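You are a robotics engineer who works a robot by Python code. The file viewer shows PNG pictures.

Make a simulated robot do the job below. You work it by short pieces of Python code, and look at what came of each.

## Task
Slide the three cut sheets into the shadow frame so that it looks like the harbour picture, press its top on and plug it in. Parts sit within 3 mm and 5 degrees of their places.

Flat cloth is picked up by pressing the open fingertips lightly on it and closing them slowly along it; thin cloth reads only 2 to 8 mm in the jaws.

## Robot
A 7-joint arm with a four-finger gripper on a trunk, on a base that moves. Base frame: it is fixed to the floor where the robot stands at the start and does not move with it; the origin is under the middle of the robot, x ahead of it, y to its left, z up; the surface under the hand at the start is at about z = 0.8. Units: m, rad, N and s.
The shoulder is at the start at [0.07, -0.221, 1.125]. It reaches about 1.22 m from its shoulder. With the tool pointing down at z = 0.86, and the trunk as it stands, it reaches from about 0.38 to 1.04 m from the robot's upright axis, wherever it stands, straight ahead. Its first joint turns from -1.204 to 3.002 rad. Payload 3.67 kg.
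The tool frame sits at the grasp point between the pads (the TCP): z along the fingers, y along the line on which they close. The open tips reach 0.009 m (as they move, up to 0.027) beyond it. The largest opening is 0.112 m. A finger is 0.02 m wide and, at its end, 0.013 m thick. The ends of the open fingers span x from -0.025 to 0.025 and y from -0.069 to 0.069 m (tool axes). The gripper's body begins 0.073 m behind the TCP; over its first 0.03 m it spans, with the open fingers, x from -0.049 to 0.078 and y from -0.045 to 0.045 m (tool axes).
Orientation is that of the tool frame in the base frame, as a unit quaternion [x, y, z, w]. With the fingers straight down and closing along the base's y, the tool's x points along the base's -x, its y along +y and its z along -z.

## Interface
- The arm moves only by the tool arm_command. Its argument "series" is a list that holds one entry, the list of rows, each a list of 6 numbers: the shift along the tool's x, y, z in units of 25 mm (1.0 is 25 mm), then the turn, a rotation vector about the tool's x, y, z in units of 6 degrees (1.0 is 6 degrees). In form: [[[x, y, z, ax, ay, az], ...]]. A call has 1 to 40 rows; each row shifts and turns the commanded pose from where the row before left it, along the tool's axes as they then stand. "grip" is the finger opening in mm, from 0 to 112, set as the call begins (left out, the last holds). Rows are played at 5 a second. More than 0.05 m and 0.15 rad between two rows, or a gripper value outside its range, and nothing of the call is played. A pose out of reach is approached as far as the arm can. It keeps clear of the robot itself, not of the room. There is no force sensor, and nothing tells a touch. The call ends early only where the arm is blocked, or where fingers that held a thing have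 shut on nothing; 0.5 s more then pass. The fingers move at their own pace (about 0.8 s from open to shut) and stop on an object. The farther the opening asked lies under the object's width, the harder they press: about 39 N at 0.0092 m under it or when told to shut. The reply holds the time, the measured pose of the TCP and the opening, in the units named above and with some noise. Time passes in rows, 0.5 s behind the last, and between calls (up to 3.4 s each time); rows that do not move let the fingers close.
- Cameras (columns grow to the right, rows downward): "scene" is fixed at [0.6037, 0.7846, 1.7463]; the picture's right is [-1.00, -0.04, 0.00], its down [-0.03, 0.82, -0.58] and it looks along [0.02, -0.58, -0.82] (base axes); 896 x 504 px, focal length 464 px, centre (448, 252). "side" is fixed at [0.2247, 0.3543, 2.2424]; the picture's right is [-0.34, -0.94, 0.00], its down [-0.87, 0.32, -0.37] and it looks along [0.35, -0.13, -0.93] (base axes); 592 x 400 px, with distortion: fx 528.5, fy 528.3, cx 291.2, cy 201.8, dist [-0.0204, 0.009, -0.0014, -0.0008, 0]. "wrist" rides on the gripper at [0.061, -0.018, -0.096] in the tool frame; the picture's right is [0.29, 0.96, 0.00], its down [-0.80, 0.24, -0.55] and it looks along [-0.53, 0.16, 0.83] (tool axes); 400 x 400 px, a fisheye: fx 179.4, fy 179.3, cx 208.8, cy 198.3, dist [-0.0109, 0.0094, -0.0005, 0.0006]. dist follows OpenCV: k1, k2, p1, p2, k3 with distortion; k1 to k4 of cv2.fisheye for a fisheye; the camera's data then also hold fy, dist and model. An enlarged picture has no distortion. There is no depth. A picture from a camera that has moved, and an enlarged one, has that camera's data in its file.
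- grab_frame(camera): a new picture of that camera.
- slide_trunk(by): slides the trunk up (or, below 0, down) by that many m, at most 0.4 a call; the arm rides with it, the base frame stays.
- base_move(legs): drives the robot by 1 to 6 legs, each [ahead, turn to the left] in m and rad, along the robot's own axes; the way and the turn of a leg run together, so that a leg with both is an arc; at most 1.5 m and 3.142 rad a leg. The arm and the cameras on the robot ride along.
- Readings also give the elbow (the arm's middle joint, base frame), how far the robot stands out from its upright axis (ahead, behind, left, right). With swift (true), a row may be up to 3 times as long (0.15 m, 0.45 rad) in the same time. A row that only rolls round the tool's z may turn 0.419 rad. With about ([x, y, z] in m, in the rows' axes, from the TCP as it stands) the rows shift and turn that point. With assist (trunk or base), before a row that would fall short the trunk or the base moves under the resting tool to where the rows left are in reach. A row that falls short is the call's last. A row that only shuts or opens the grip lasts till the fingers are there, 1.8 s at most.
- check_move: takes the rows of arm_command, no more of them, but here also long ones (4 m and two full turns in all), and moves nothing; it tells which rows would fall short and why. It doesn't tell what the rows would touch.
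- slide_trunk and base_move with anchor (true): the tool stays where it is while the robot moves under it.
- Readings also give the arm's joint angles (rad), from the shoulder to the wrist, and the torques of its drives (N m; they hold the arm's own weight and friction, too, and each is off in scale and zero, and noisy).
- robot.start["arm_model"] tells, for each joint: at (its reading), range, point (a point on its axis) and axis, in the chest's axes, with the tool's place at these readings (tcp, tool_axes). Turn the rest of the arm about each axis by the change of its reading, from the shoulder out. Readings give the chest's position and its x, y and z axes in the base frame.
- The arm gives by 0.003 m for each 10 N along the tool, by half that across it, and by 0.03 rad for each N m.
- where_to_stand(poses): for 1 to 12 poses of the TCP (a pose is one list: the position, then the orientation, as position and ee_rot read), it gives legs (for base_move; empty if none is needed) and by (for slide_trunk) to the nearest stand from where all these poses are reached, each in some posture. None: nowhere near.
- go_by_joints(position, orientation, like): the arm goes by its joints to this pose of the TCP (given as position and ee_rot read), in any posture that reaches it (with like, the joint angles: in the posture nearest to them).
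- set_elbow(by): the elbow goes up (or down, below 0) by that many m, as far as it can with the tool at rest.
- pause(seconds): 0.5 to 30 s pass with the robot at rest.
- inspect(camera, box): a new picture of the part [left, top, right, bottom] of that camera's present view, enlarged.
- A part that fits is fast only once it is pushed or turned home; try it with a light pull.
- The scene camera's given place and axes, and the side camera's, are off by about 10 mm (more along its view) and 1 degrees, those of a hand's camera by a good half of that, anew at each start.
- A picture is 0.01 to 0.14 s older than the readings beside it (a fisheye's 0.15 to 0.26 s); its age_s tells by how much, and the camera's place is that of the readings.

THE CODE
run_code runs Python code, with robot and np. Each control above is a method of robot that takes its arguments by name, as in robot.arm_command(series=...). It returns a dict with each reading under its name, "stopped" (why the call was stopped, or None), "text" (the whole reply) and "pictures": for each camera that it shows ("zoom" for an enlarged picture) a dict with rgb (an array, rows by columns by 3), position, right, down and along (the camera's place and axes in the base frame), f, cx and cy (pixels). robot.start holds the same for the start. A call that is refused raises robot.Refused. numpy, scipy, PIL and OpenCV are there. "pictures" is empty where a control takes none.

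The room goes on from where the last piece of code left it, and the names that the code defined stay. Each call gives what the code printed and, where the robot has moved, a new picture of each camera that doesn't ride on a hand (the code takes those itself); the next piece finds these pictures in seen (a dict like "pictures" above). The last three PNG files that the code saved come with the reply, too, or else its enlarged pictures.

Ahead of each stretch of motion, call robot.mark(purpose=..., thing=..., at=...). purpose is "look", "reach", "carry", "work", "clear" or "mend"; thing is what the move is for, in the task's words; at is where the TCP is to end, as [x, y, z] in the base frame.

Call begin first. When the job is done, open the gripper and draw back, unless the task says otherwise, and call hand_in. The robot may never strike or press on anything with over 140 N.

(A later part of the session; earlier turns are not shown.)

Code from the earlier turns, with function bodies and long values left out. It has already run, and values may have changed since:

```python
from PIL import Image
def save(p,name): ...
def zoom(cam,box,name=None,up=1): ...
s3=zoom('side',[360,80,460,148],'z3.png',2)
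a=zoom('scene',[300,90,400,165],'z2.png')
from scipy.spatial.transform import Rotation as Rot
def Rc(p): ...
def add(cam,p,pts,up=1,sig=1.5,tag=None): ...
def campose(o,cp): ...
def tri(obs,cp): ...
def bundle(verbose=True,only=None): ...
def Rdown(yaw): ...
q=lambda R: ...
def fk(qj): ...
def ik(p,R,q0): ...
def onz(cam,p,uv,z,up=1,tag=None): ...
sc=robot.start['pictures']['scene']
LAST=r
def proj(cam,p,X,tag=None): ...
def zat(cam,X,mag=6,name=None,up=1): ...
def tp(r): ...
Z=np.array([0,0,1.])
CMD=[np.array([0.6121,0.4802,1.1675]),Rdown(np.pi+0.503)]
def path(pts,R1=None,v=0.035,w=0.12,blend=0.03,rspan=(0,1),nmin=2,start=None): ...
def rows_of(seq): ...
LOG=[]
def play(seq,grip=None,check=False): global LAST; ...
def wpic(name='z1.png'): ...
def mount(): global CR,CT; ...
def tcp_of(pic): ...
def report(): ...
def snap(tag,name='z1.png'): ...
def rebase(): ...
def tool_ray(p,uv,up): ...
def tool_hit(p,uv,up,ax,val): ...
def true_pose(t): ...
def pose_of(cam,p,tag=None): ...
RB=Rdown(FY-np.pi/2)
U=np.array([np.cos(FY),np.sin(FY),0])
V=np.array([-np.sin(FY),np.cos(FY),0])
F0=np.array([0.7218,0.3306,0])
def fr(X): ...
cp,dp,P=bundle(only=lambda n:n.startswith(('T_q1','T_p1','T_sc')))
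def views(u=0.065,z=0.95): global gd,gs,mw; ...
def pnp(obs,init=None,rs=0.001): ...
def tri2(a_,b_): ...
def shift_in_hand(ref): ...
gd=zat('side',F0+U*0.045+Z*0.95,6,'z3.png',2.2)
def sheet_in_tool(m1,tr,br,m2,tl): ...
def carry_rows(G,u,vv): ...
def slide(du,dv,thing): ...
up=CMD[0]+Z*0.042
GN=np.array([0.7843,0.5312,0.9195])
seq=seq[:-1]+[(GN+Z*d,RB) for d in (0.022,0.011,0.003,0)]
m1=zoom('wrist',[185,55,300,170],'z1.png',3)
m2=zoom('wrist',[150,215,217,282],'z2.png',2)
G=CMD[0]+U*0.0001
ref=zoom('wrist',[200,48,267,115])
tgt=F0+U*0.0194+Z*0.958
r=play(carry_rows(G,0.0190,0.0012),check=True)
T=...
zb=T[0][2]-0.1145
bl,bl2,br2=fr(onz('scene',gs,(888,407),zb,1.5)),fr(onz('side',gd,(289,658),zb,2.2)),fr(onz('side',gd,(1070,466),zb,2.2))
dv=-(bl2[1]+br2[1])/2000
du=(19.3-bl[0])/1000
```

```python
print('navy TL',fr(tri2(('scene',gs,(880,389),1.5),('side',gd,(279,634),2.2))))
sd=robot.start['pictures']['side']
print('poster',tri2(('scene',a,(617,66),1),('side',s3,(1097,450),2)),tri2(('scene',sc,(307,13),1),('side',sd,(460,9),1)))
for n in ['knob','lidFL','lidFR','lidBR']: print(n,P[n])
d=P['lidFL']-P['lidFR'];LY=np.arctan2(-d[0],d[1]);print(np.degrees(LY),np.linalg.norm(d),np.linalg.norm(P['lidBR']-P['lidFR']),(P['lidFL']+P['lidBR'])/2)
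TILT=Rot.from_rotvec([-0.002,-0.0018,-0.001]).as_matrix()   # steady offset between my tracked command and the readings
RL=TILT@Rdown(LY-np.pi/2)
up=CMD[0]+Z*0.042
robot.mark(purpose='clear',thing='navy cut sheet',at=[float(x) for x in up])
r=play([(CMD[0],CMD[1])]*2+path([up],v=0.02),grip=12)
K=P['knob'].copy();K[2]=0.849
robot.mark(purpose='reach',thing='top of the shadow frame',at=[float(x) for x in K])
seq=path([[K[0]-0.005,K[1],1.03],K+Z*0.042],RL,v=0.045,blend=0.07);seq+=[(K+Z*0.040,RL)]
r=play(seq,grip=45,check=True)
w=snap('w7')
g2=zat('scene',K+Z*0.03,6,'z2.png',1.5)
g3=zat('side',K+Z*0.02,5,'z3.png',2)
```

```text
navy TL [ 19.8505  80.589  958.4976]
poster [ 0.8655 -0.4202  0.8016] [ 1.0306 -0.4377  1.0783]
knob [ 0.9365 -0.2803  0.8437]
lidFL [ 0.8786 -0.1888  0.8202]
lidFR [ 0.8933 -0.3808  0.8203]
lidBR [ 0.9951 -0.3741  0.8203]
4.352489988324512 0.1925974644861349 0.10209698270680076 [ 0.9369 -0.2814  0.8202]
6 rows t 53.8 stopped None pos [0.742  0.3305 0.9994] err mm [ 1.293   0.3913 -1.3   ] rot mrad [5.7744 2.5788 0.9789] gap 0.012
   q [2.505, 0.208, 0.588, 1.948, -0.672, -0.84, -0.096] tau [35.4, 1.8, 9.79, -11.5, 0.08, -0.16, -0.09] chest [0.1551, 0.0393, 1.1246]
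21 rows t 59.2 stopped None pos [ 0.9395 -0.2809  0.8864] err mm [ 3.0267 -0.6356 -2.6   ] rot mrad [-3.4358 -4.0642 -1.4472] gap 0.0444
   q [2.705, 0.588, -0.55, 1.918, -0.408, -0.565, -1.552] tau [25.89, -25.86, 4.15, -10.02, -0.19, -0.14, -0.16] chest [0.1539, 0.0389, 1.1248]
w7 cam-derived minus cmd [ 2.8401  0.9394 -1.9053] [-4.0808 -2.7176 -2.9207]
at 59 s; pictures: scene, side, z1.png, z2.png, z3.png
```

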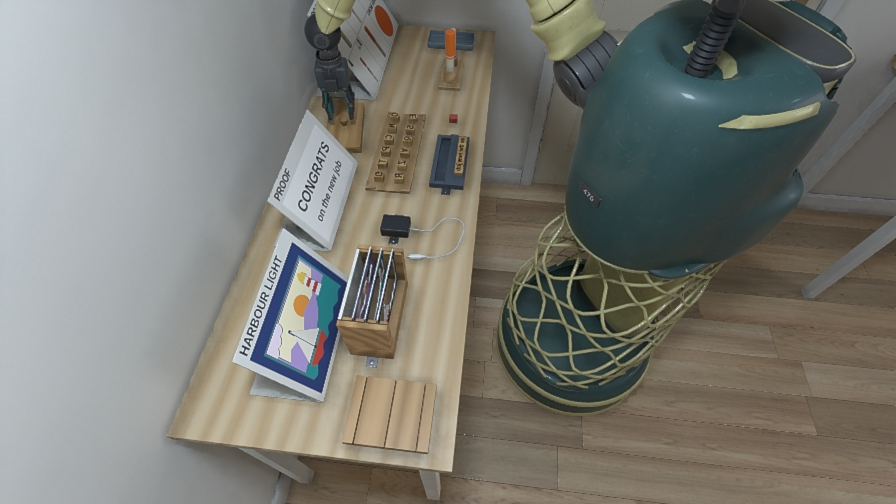

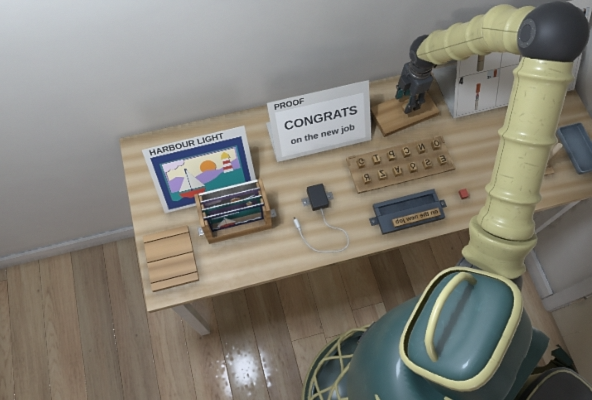

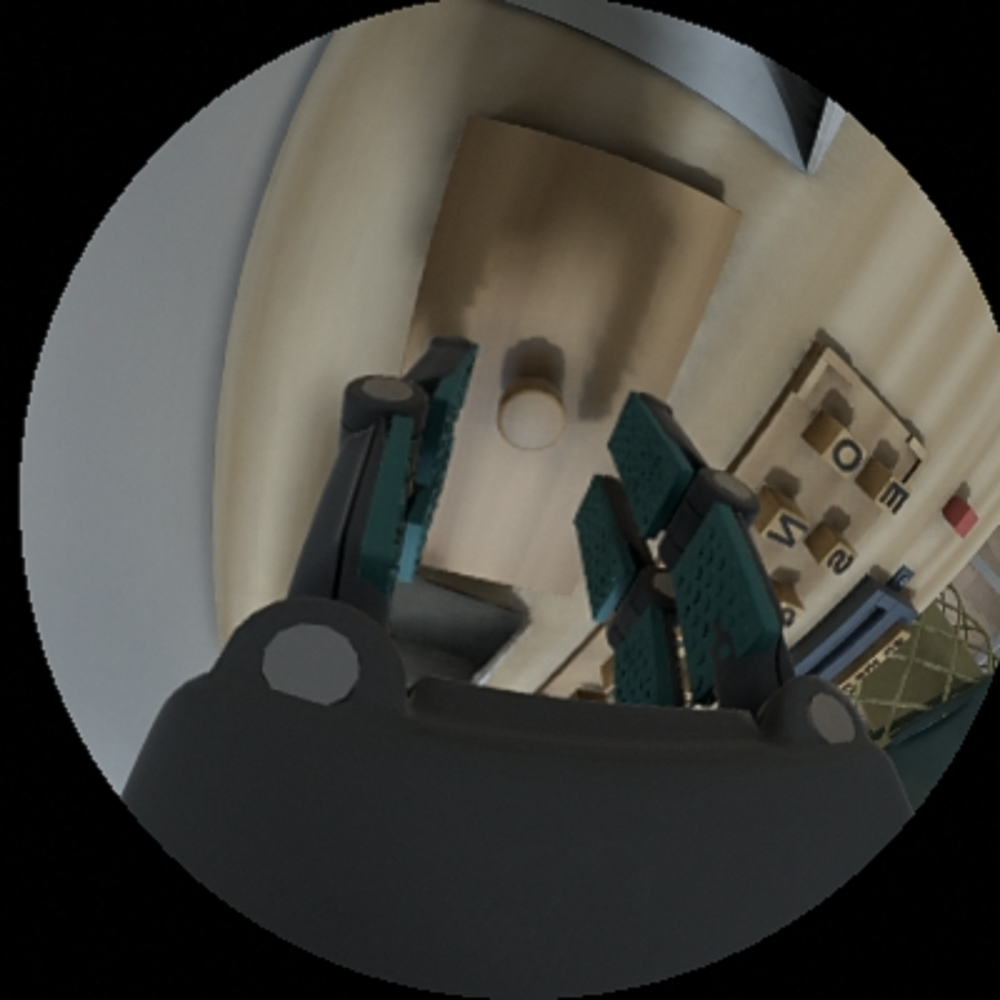

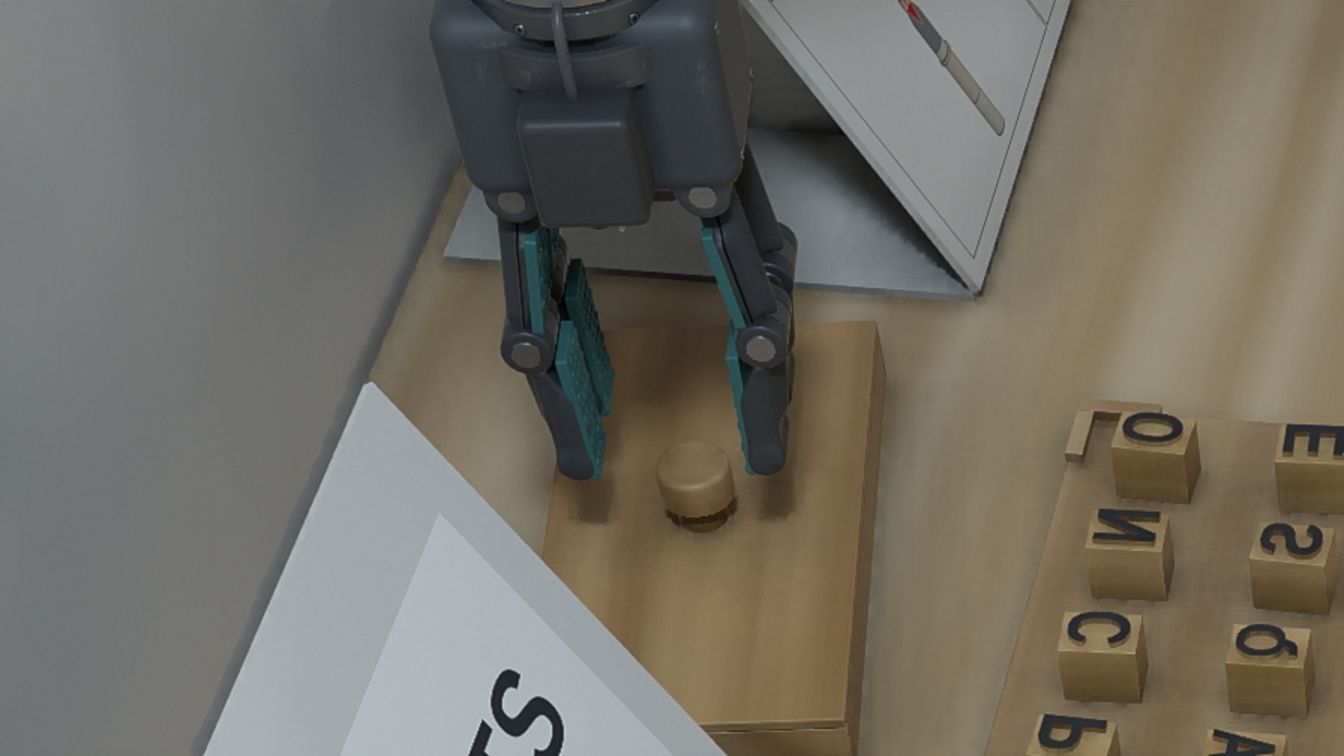

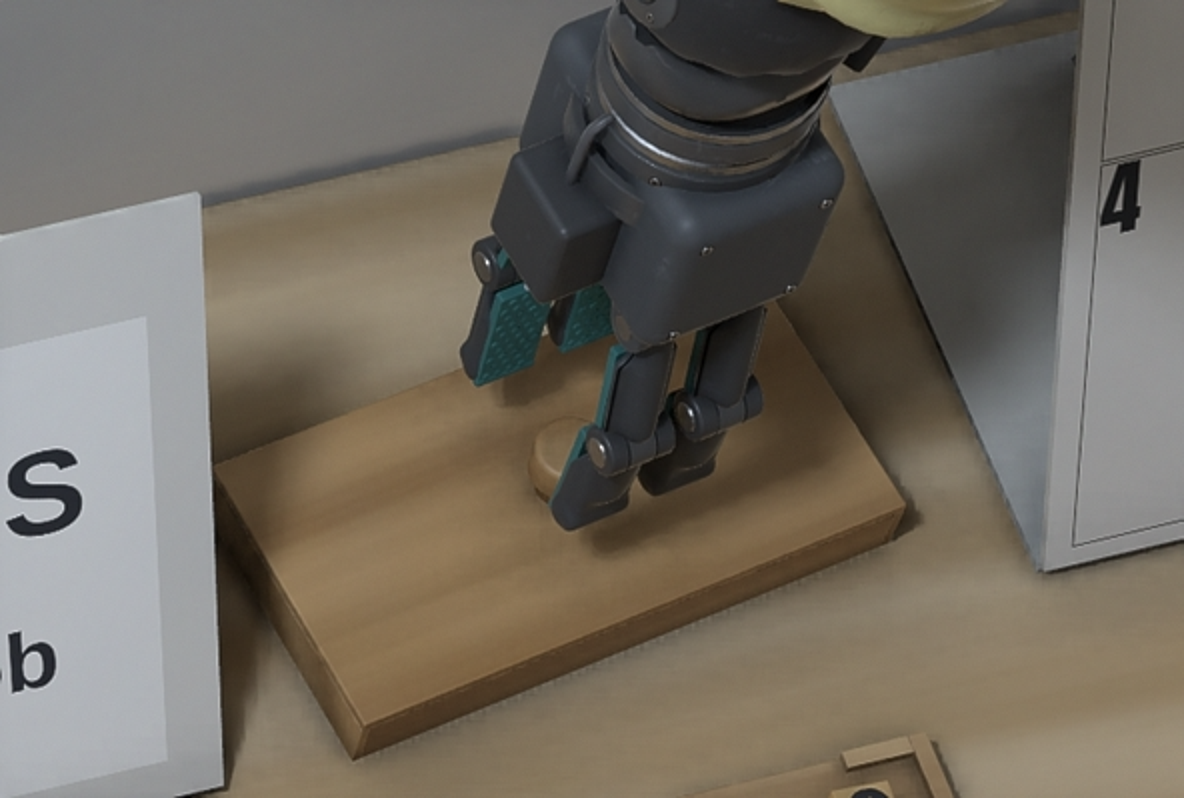

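```python
def bright(p,name,up,g=0.7):
    im=p['rgb']/255.;im=(im/np.percentile(im,99.5)).clip(0,1)**g
    Image.fromarray((im*255).astype(np.uint8)).resize((int(im.shape[1]*up),int(im.shape[0]*up)),Image.BICUBIC).save(name)
m1=zoom('wrist',[178,35,305,100]);bright(m1,'z1.png',3,1)
m2=zoom('wrist',[165,140,255,250]);bright(m2,'z2.png',3,1.2)
add('side',g3,dict(T_scC=(707,251),T_scD=(826,204),T_scA=(673,336),T_scB=(790,289)),2,0.7,tag='w7')
gd=zat('side',F0+U*0.045+Z*0.95,6,'z3.png',2.2)
```

```text
at 59 s; pictures: z1.png, z2.png, z3.png
```

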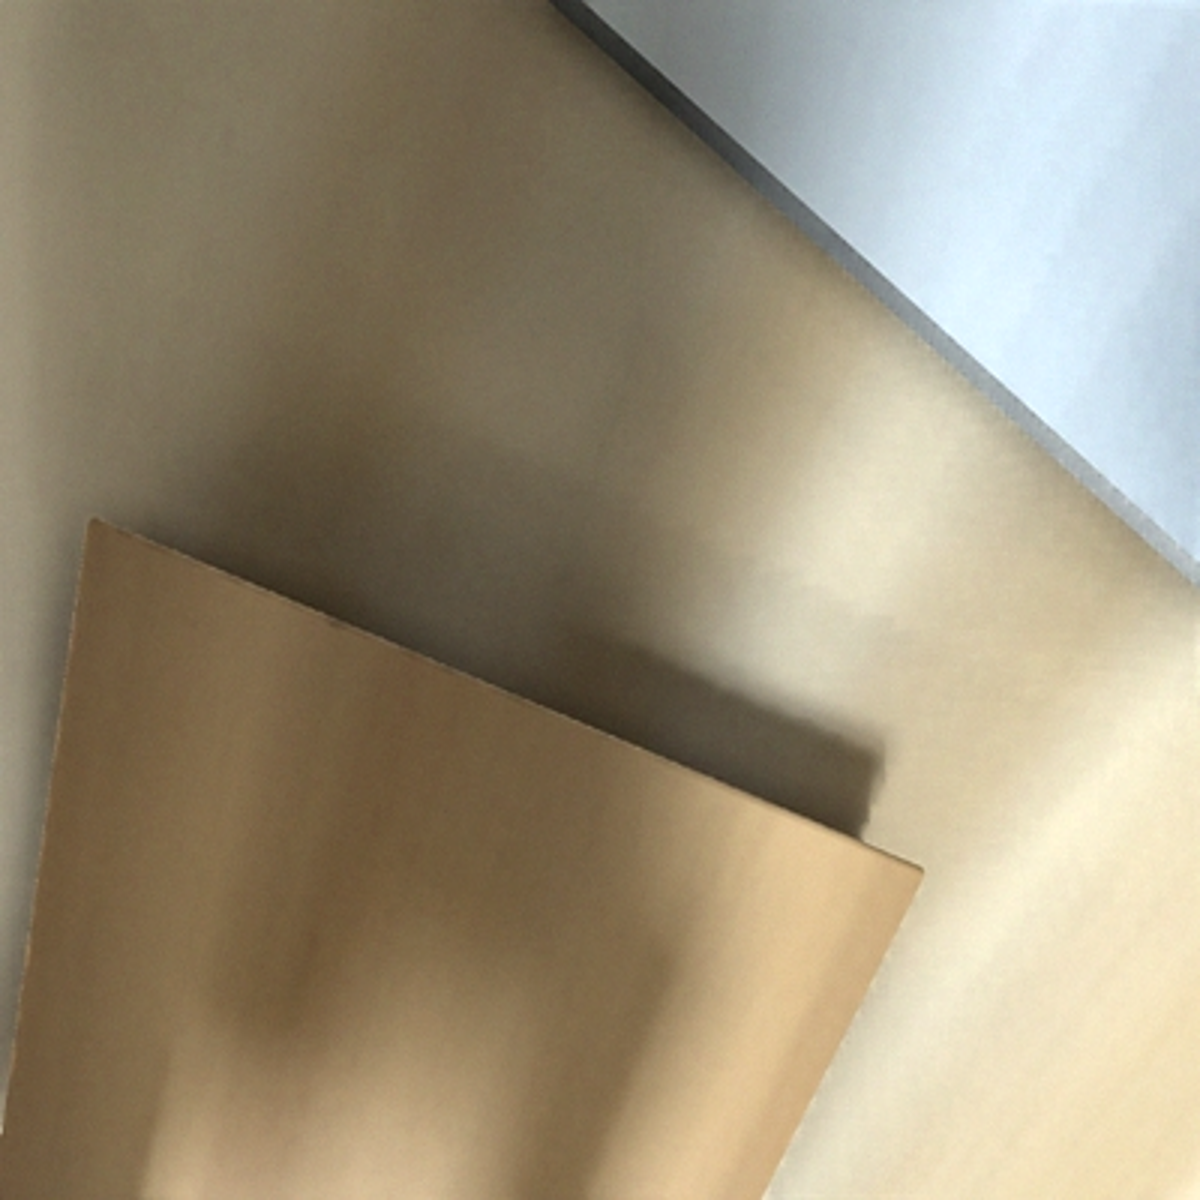

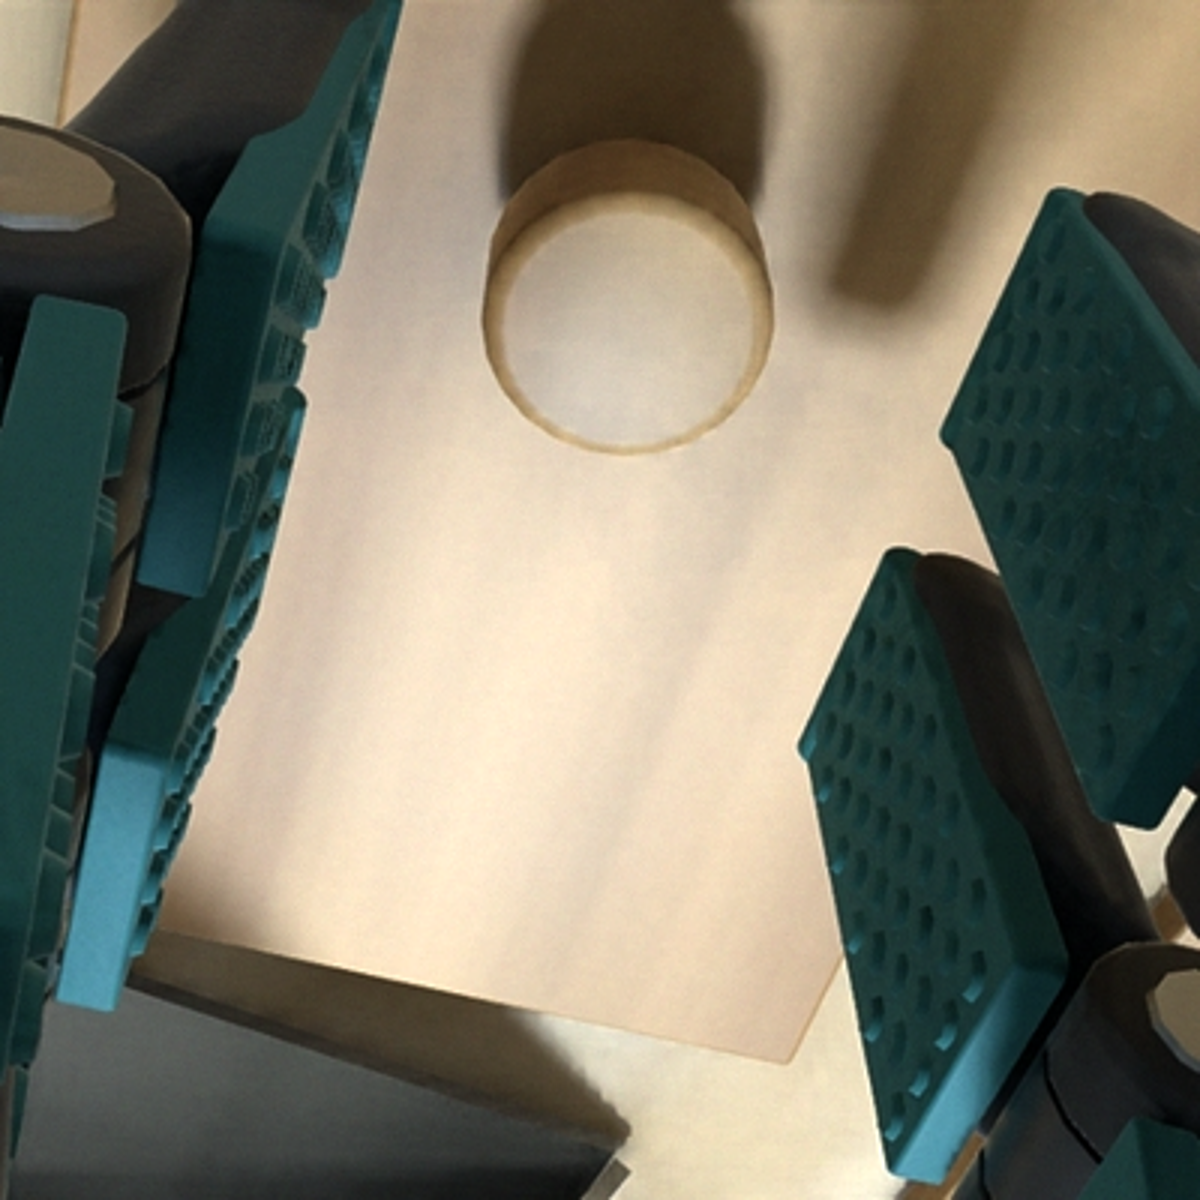

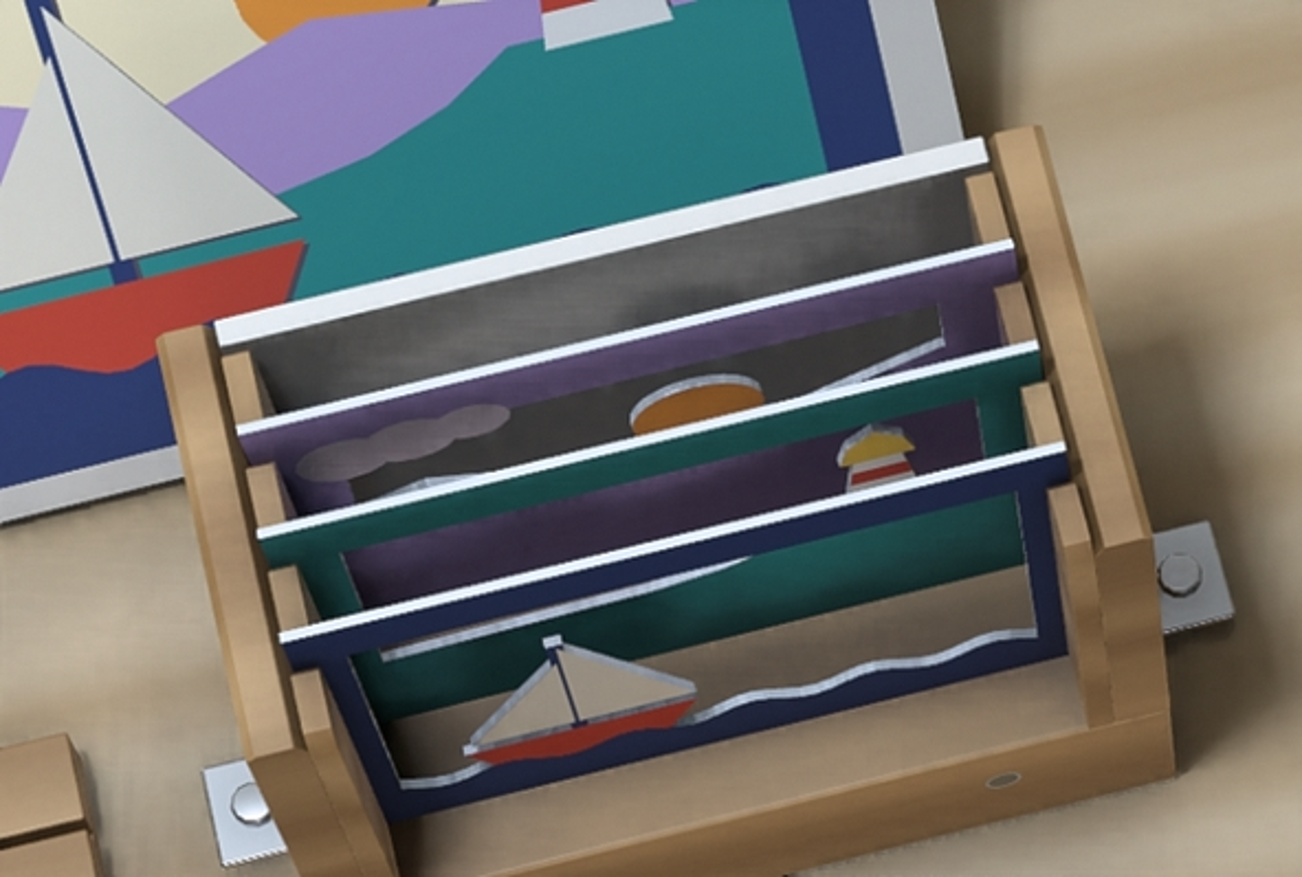

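```python
add('wrist',m1,dict(lidBR=(91,516),lidFR=(925,870)),3,0.7,tag='w7')
add('wrist',m2,dict(lidFL=(790,1065),knob=(628,329)),3,0.8,tag='w7')
rebase();cp,dp,P=bundle(only=lambda n:n.startswith(('lid','knob','bF','bB','sock','top','w')))
d=P['lidFL']-P['lidFR'];LY=np.arctan2(-d[0],d[1]);e=P['lidBR']-P['lidFR'];print(np.degrees(LY),np.degrees(np.arctan2(e[1],e[0])),np.linalg.norm(d),np.linalg.norm(e),(P['lidFL']+P['lidBR'])/2)
T=true_pose('w7');print(T[0],Rot.from_matrix(T[1]@Rdown(LY-np.pi/2).T).as_rotvec()*1000)
print('knob dia',np.linalg.norm(onz('wrist',m2,(483,320),0.842,3,'w7')-onz('wrist',m2,(774,320),0.842,3,'w7')))
for c_,R_,rr in LOG:
    ch=np.array(rr['chest axes']).T;p_,Rf=fk(rr['joint angles'])
    print(((ch@p_+rr['chest position']-c_)*1000).round(1),(Rot.from_matrix(ch@Rf@R_.T).as_rotvec()*1000).round(1),((tp(rr)[0]-c_)*1000).round(1),(Rot.from_matrix(tp(rr)[1]@R_.T).as_rotvec()*1000).round(1))
```

```text
scene [-0.0019 -0.0004  0.0076 -0.0233  0.0072  0.012 ] [0.0009 0.001  0.0011 0.0009 0.0009 0.0009]
side [-0.0016  0.0055 -0.0044  0.0092 -0.0003 -0.0005] [0.0012 0.0015 0.0013 0.001  0.0009 0.0008]
wrist [-0.0039 -0.0001  0.0008  0.0005 -0.0021 -0.0004] [0.0002 0.0004 0.0007 0.0012 0.0012 0.001 ]
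w0 [ 0.001  -0.0001 -0.0002  0.0002  0.0002  0.0001]
w1 [ 0.0004  0.0006  0.0005  0.0003 -0.0002 -0.0001]
w2 [-0.0008  0.0001 -0.     -0.0002  0.0007  0.0001]
w3 [ 0.0001 -0.0004  0.     -0.0003 -0.0004  0.0002]
w4 [-0.  0. -0. -0.  0. -0.]
w5 [ 0.0002  0.0002  0.      0.0001 -0.0001  0.0001]
w6 [-0.0004 -0.0001 -0.0001 -0.0002 -0.001   0.0003]
w7 [-0.0003 -0.0002 -0.0002 -0.0002  0.      0.0001]
bBL [0.8238 0.4157 0.7996] [0.0005 0.0005 0.001 ]
bFL [0.7305 0.4231 0.7997] [0.0004 0.0004 0.001 ]
bFR [0.7146 0.2388 0.7996] [0.0005 0.0005 0.001 ]
knob [ 0.9384 -0.2797  0.8433] [0.0006 0.0006 0.001 ]
lidBR [ 0.9964 -0.3721  0.8213] [0.0006 0.0006 0.001 ]
lidFL [ 0.88   -0.1875  0.8212] [0.0006 0.0006 0.0009]
lidFLb [ 0.88   -0.1877  0.7997] [0.0006 0.0006 0.001 ]
lidFR [ 0.8949 -0.3797  0.8212] [0.0007 0.0006 0.001 ]
sock [0.7173 0.2763 0.8269] [0.0006 0.0005 0.0014]
topFLin [0.7295 0.4127 0.9457] [0.0004 0.0004 0.001 ]
topFRin [0.7155 0.2482 0.9457] [0.0004 0.0004 0.0009]
wL [0.821  0.4033 0.9461] [0.0004 0.0004 0.0009]
wR [0.8072 0.243  0.9462] [0.0004 0.0004 0.0009]
4.428350573827817 4.273899858770763 0.19283382896730436 0.10176573229344613 [ 0.9382 -0.2798  0.8213]
[ 0.9391 -0.2803  0.8866] [-5.9091 -5.1898 -4.4163]
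knob dia 0.023787702469721842
[ 0.9  1.1 -1.3] [ 1.6 -1.  -0.6] [ 1.7  1.6 -0.5] [ 1.5  1.4 -0.2]
[ 0.6  1.3 -0.6] [ 2.1  0.2 -1.7] [ 0.4  1.  -1. ] [ 1.5  1.4 -0.2]
[ 0.3  1.3 -1.3] [1.7 1.1 0.3] [ 0.3  0.9 -1.2] [ 0.1  2.8 -0.2]
[-60.6 211.3 -77. ] [ 2.7 -2.8 -0.2] [-62.3 209.9 -75.2] [ 1.4 -1.5 -0.2]
[ 0.8  0.8 -2. ] [ 2.3 -1.6  1. ] [-0.7  0.1 -1.3] [ 1.5  1.4 -0.2]
[ 0.3  0.7 -3.4] [1.4 0.1 1.2] [-0.5  0.2 -1.6] [ 1.5  1.4 -0.2]
[ 1.3  0.5 -2.4] [ 1.7  1.1 -2.4] [ 0.  -0.6  0.1] [ 1.5  1.4 -0.2]
[ 0.2 -2.  -1.1] [2.7 1.8 1. ] [ 1.2 -1.7 -0.2] [1.5 1.4 1. ]
[ 0.4 -0.6 -2.7] [0.9 1.  0. ] [-0.6 -0.3 -1.3] [1.5 1.4 1. ]
[ 1.5 -0.5 -1.5] [-0.3 -0.3  0.6] [ 1.   0.5 -0.4] [1.5 1.4 1. ]
[ 0.1 -1.9 -0.4] [2.8 1.6 2.6] [ 1.4 -1.4 -0.7] [0.1 2.8 1. ]
[ 0.3 -3.9 -1.9] [2.2 2.3 1. ] [ 0.7 -1.8 -2.7] [ 2.8 -0.1  1. ]
[ 0.6  0.  -1.6] [4.2 0.1 1.1] [ 1.  -0.1 -0.1] [2.9 2.7 1. ]
[ 0.4 -0.8 -2.2] [2.5 0.9 0.8] [ 0.4  0.3 -1.3] [2.9 2.7 1. ]
[ 0.1 -1.8 -2.3] [2.6 1.3 0.8] [ 0.8 -2.1 -1.8] [2.9 2.7 1. ]
[-0.9 -2.3 -2.3] [0.6 0.6 1.8] [-0.8 -0.6 -0.9] [ 2.8 -0.1  1. ]
[ 0.3 -1.  -2.9] [2.6 2.6 0.8] [ 0.2 -0.4 -2.4] [0.1 2.8 1. ]
[-0.7 -1.5 -3. ] [1.6 3.1 2.4] [ 1.8 -0.4 -2.4] [0.1 2.8 1. ]
[ 0.3 -0.4 -1.8] [3.9 2.3 1.6] [ 1.9  0.1 -0.7] [2.9 2.7 1. ]
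[-1.1  0.1 -2.5] [3.1 2.  1.5] [ 0.4  0.6 -1. ] [ 2.8 -0.1  1. ]
[ 0.8 -1.3 -2.2] [3.6 1.8 0.8] [ 0.7 -1.7 -2.1] [2.9 2.7 1. ]
[ 0.3 -1.6 -2.1] [2.9 3.3 0.2] [ 0.8 -0.3 -1.2] [2.9 2.7 1. ]
[ 1.2 -0.1 -0.8] [3.3 2.3 3.1] [ 1.4 -0.6 -0.8] [2.9 2.7 1. ]
[ 2.3 -0.  -0.6] [5.2 2.3 1.9] [ 1.3  0.4 -1.3] [5.8 2.6 1. ]
[ 1.2  0.  -3. ] [-3.8 -2.2 -1.5] [ 3.  -0.6 -2.6] [-3.4 -4.1 -1.4]
at 59 s; pictures: none, as the robot has not moved
```

```python
lid0=m1
Kc=CMD[0]+np.array([-0.0008,0.0005,-0.0363]);RL2=Rot.from_rotvec([0.0055,0.005,0.0032]).as_matrix()@CMD[1]
r=play(path([Kc],RL2,v=0.015))
r=play([(Kc,RL2)]*3,grip=0)
w=wpic()
m1=zoom('wrist',[170,15,330,100]);bright(m1,'z2.png',2.5,1)
g2=zat('scene',K+Z*0.03,6,'z3.png',1.5)
print(tcp_of(w)[0],Rot.from_matrix(tcp_of(w)[1]@Rdown(LY-np.pi/2).T).as_rotvec()*1000,Rot.from_matrix(tp(r)[1]@Rdown(LY-np.pi/2).T).as_rotvec()*1000)
```

```text
4 rows t 60.4 stopped None pos [ 0.9368 -0.2789  0.8509] err mm [ 1.1267  0.8644 -1.8   ] rot mrad [ 0.568   1.2132 -6.0086] gap 0.0444
   q [2.649, 0.623, -0.531, 1.911, -0.417, -0.522, -1.548] tau [26.85, -25.81, 3.9, -8.97, -0.12, -0.16, -0.08] chest [0.1539, 0.0388, 1.1248]
3 rows t 61.6 stopped None pos [ 0.937  -0.2805  0.8513] err mm [ 1.3267 -0.7356 -1.4   ] rot mrad [ 2.0494 -0.1603  2.4668] gap 0.0211
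   q [2.651, 0.627, -0.531, 1.909, -0.421, -0.525, -1.555] tau [25.57, -25.1, 3.68, -8.85, -0.13, 0.0, -0.1] chest [0.1537, 0.039, 1.1248]
[ 0.9373 -0.2801  0.8513] [4.4847 4.8403 4.9925] [5.5436 3.045  3.3464]
at 62 s; pictures: scene, side, z1.png, z2.png, z3.png
```

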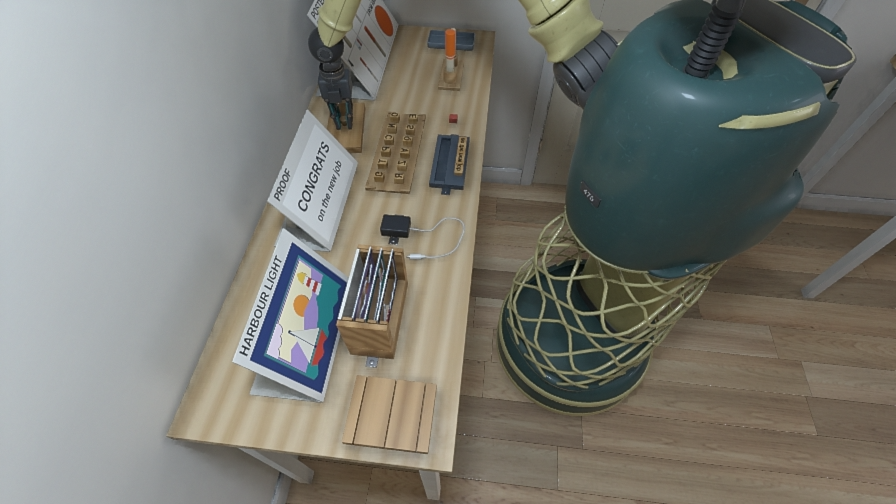

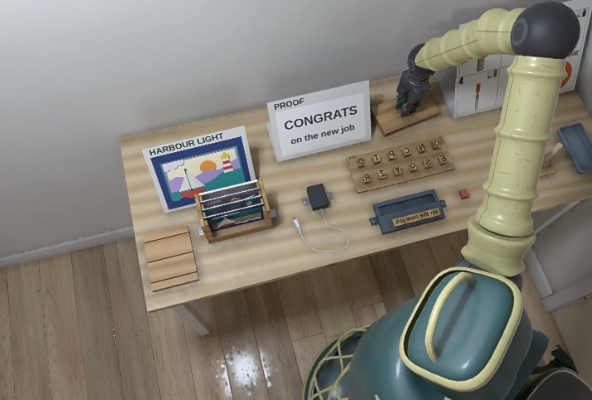

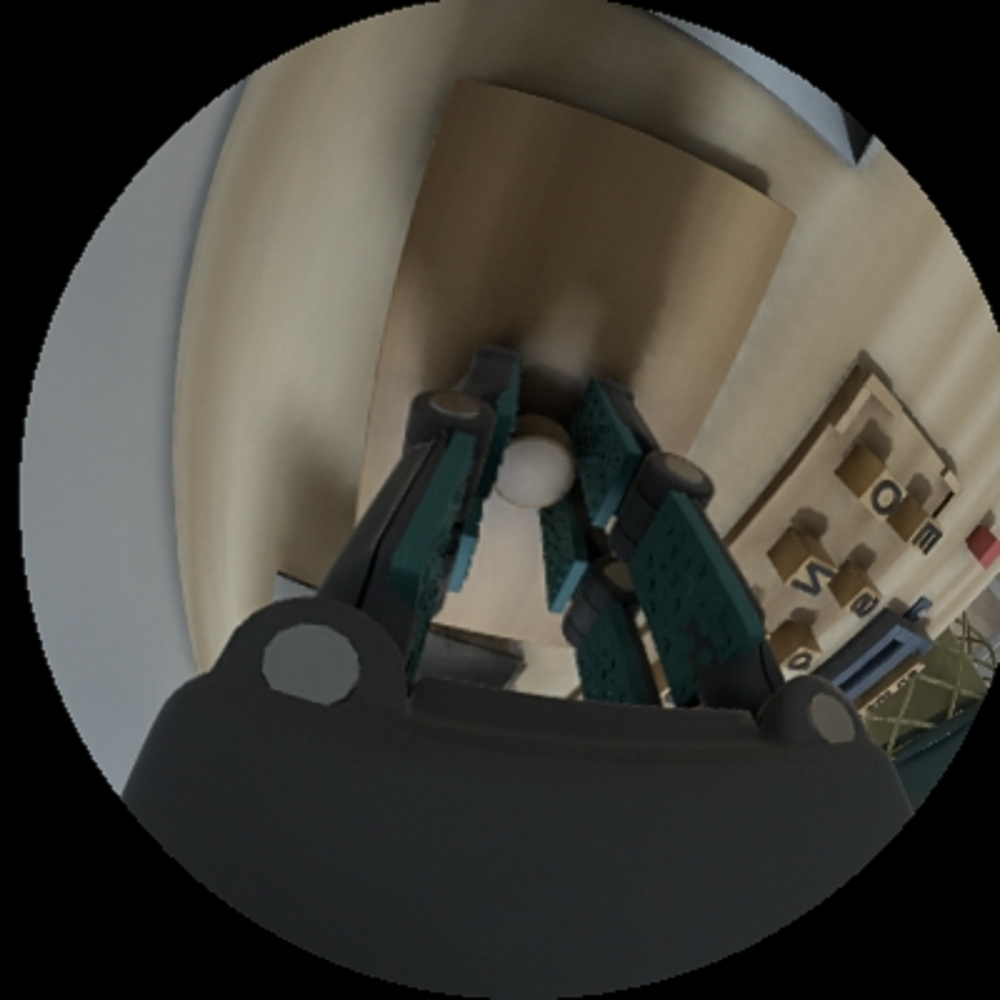

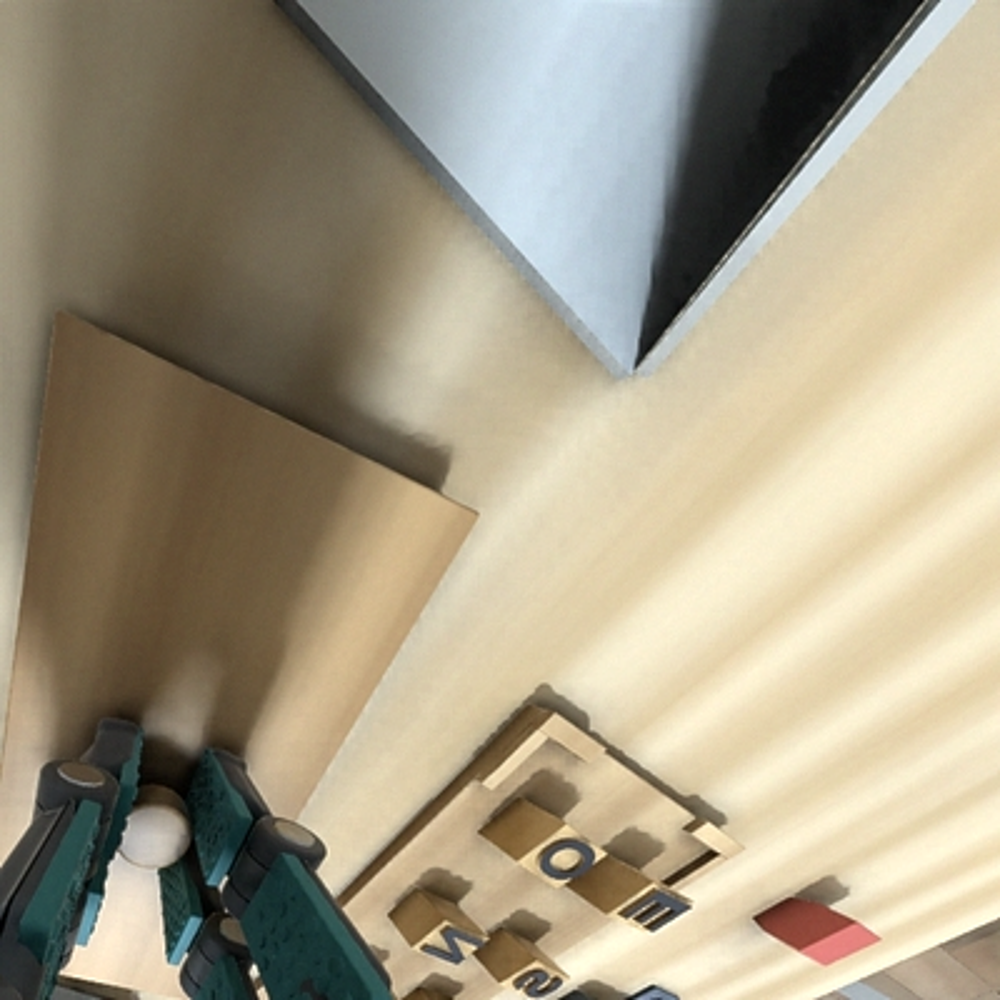

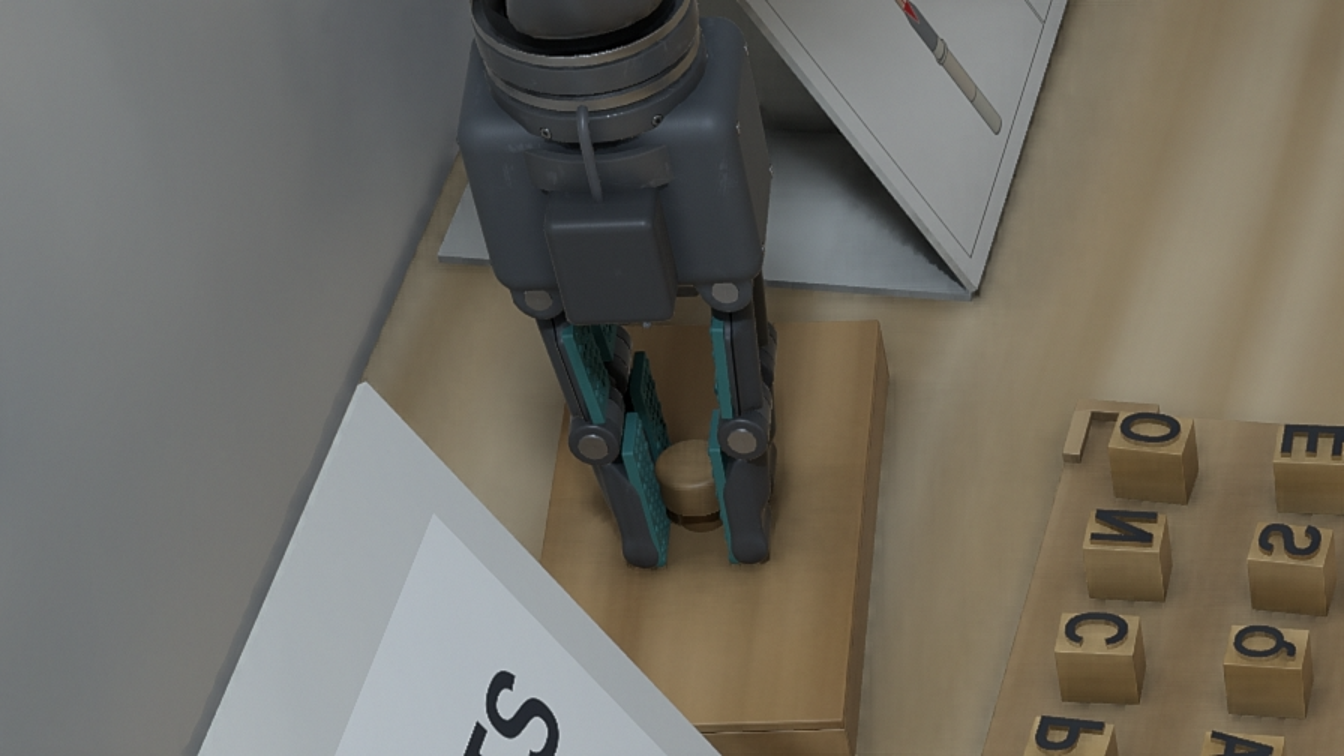

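```python
lidref=m1
FC=F0+U*0.0475+V*0.0003
robot.mark(purpose='carry',thing='top of the shadow frame',at=[float(FC[0]),float(FC[1]),0.993])
H=FC+Z*1.015
seq=[(Kc+Z*0.003,RL2)]
seq+=path([[Kc[0]-0.005,Kc[1],1.055],FC+Z*1.05,H+Z*0.002],RB,v=0.04,blend=[0.05,0.03],rspan=(0.2,0.85),start=seq[-1]);seq+=[(H+Z*0.0003,RB),(H,RB)]
r=play(seq,check=True)
if r['stopped']: CMD[0],CMD[1]=tp(r)
def lidviews():
    global mw,gs,gd
    mw=zoom('wrist',[170,15,330,100]);bright(mw,'z1.png',2.5,1)
    gs=zoom('scene',[290,222,470,362],'z2.png',2)
    gd=zat('side',F0+U*0.045+Z*0.95,6,'z3.png',2.2)
    print('cam-derived',fr(tcp_of(mw)[0]).round(1),'read',fr(tp(LAST)[0]).round(1),'cmd',fr(CMD[0]).round(1),Rot.from_matrix(tcp_of(mw)[1]@RB.T).as_rotvec()*1000,Rot.from_matrix(tp(LAST)[1]@RB.T).as_rotvec()*1000)
lidviews()
```

```text
27 rows t 67.2 stopped None pos [0.7699 0.326  1.0132] err mm [ 0.7546 -0.759  -1.8   ] rot mrad [-2.702   2.9487 -1.8465] gap 0.0211
   q [2.672, -0.192, 0.206, 1.899, 0.106, -0.749, -0.787] tau [34.05, 9.33, -1.89, -13.09, -0.07, -0.13, -0.07] chest [0.1537, 0.0394, 1.1248]
cam-derived [  48.     0.4 1013.6] read [  48.3   -0.4 1013.2] cmd [  47.5    0.3 1015. ] [-2.92    1.2282 -2.142 ] [-2.702   2.9487 -1.8465]
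at 67 s; pictures: scene, side, z1.png, z2.png, z3.png
```

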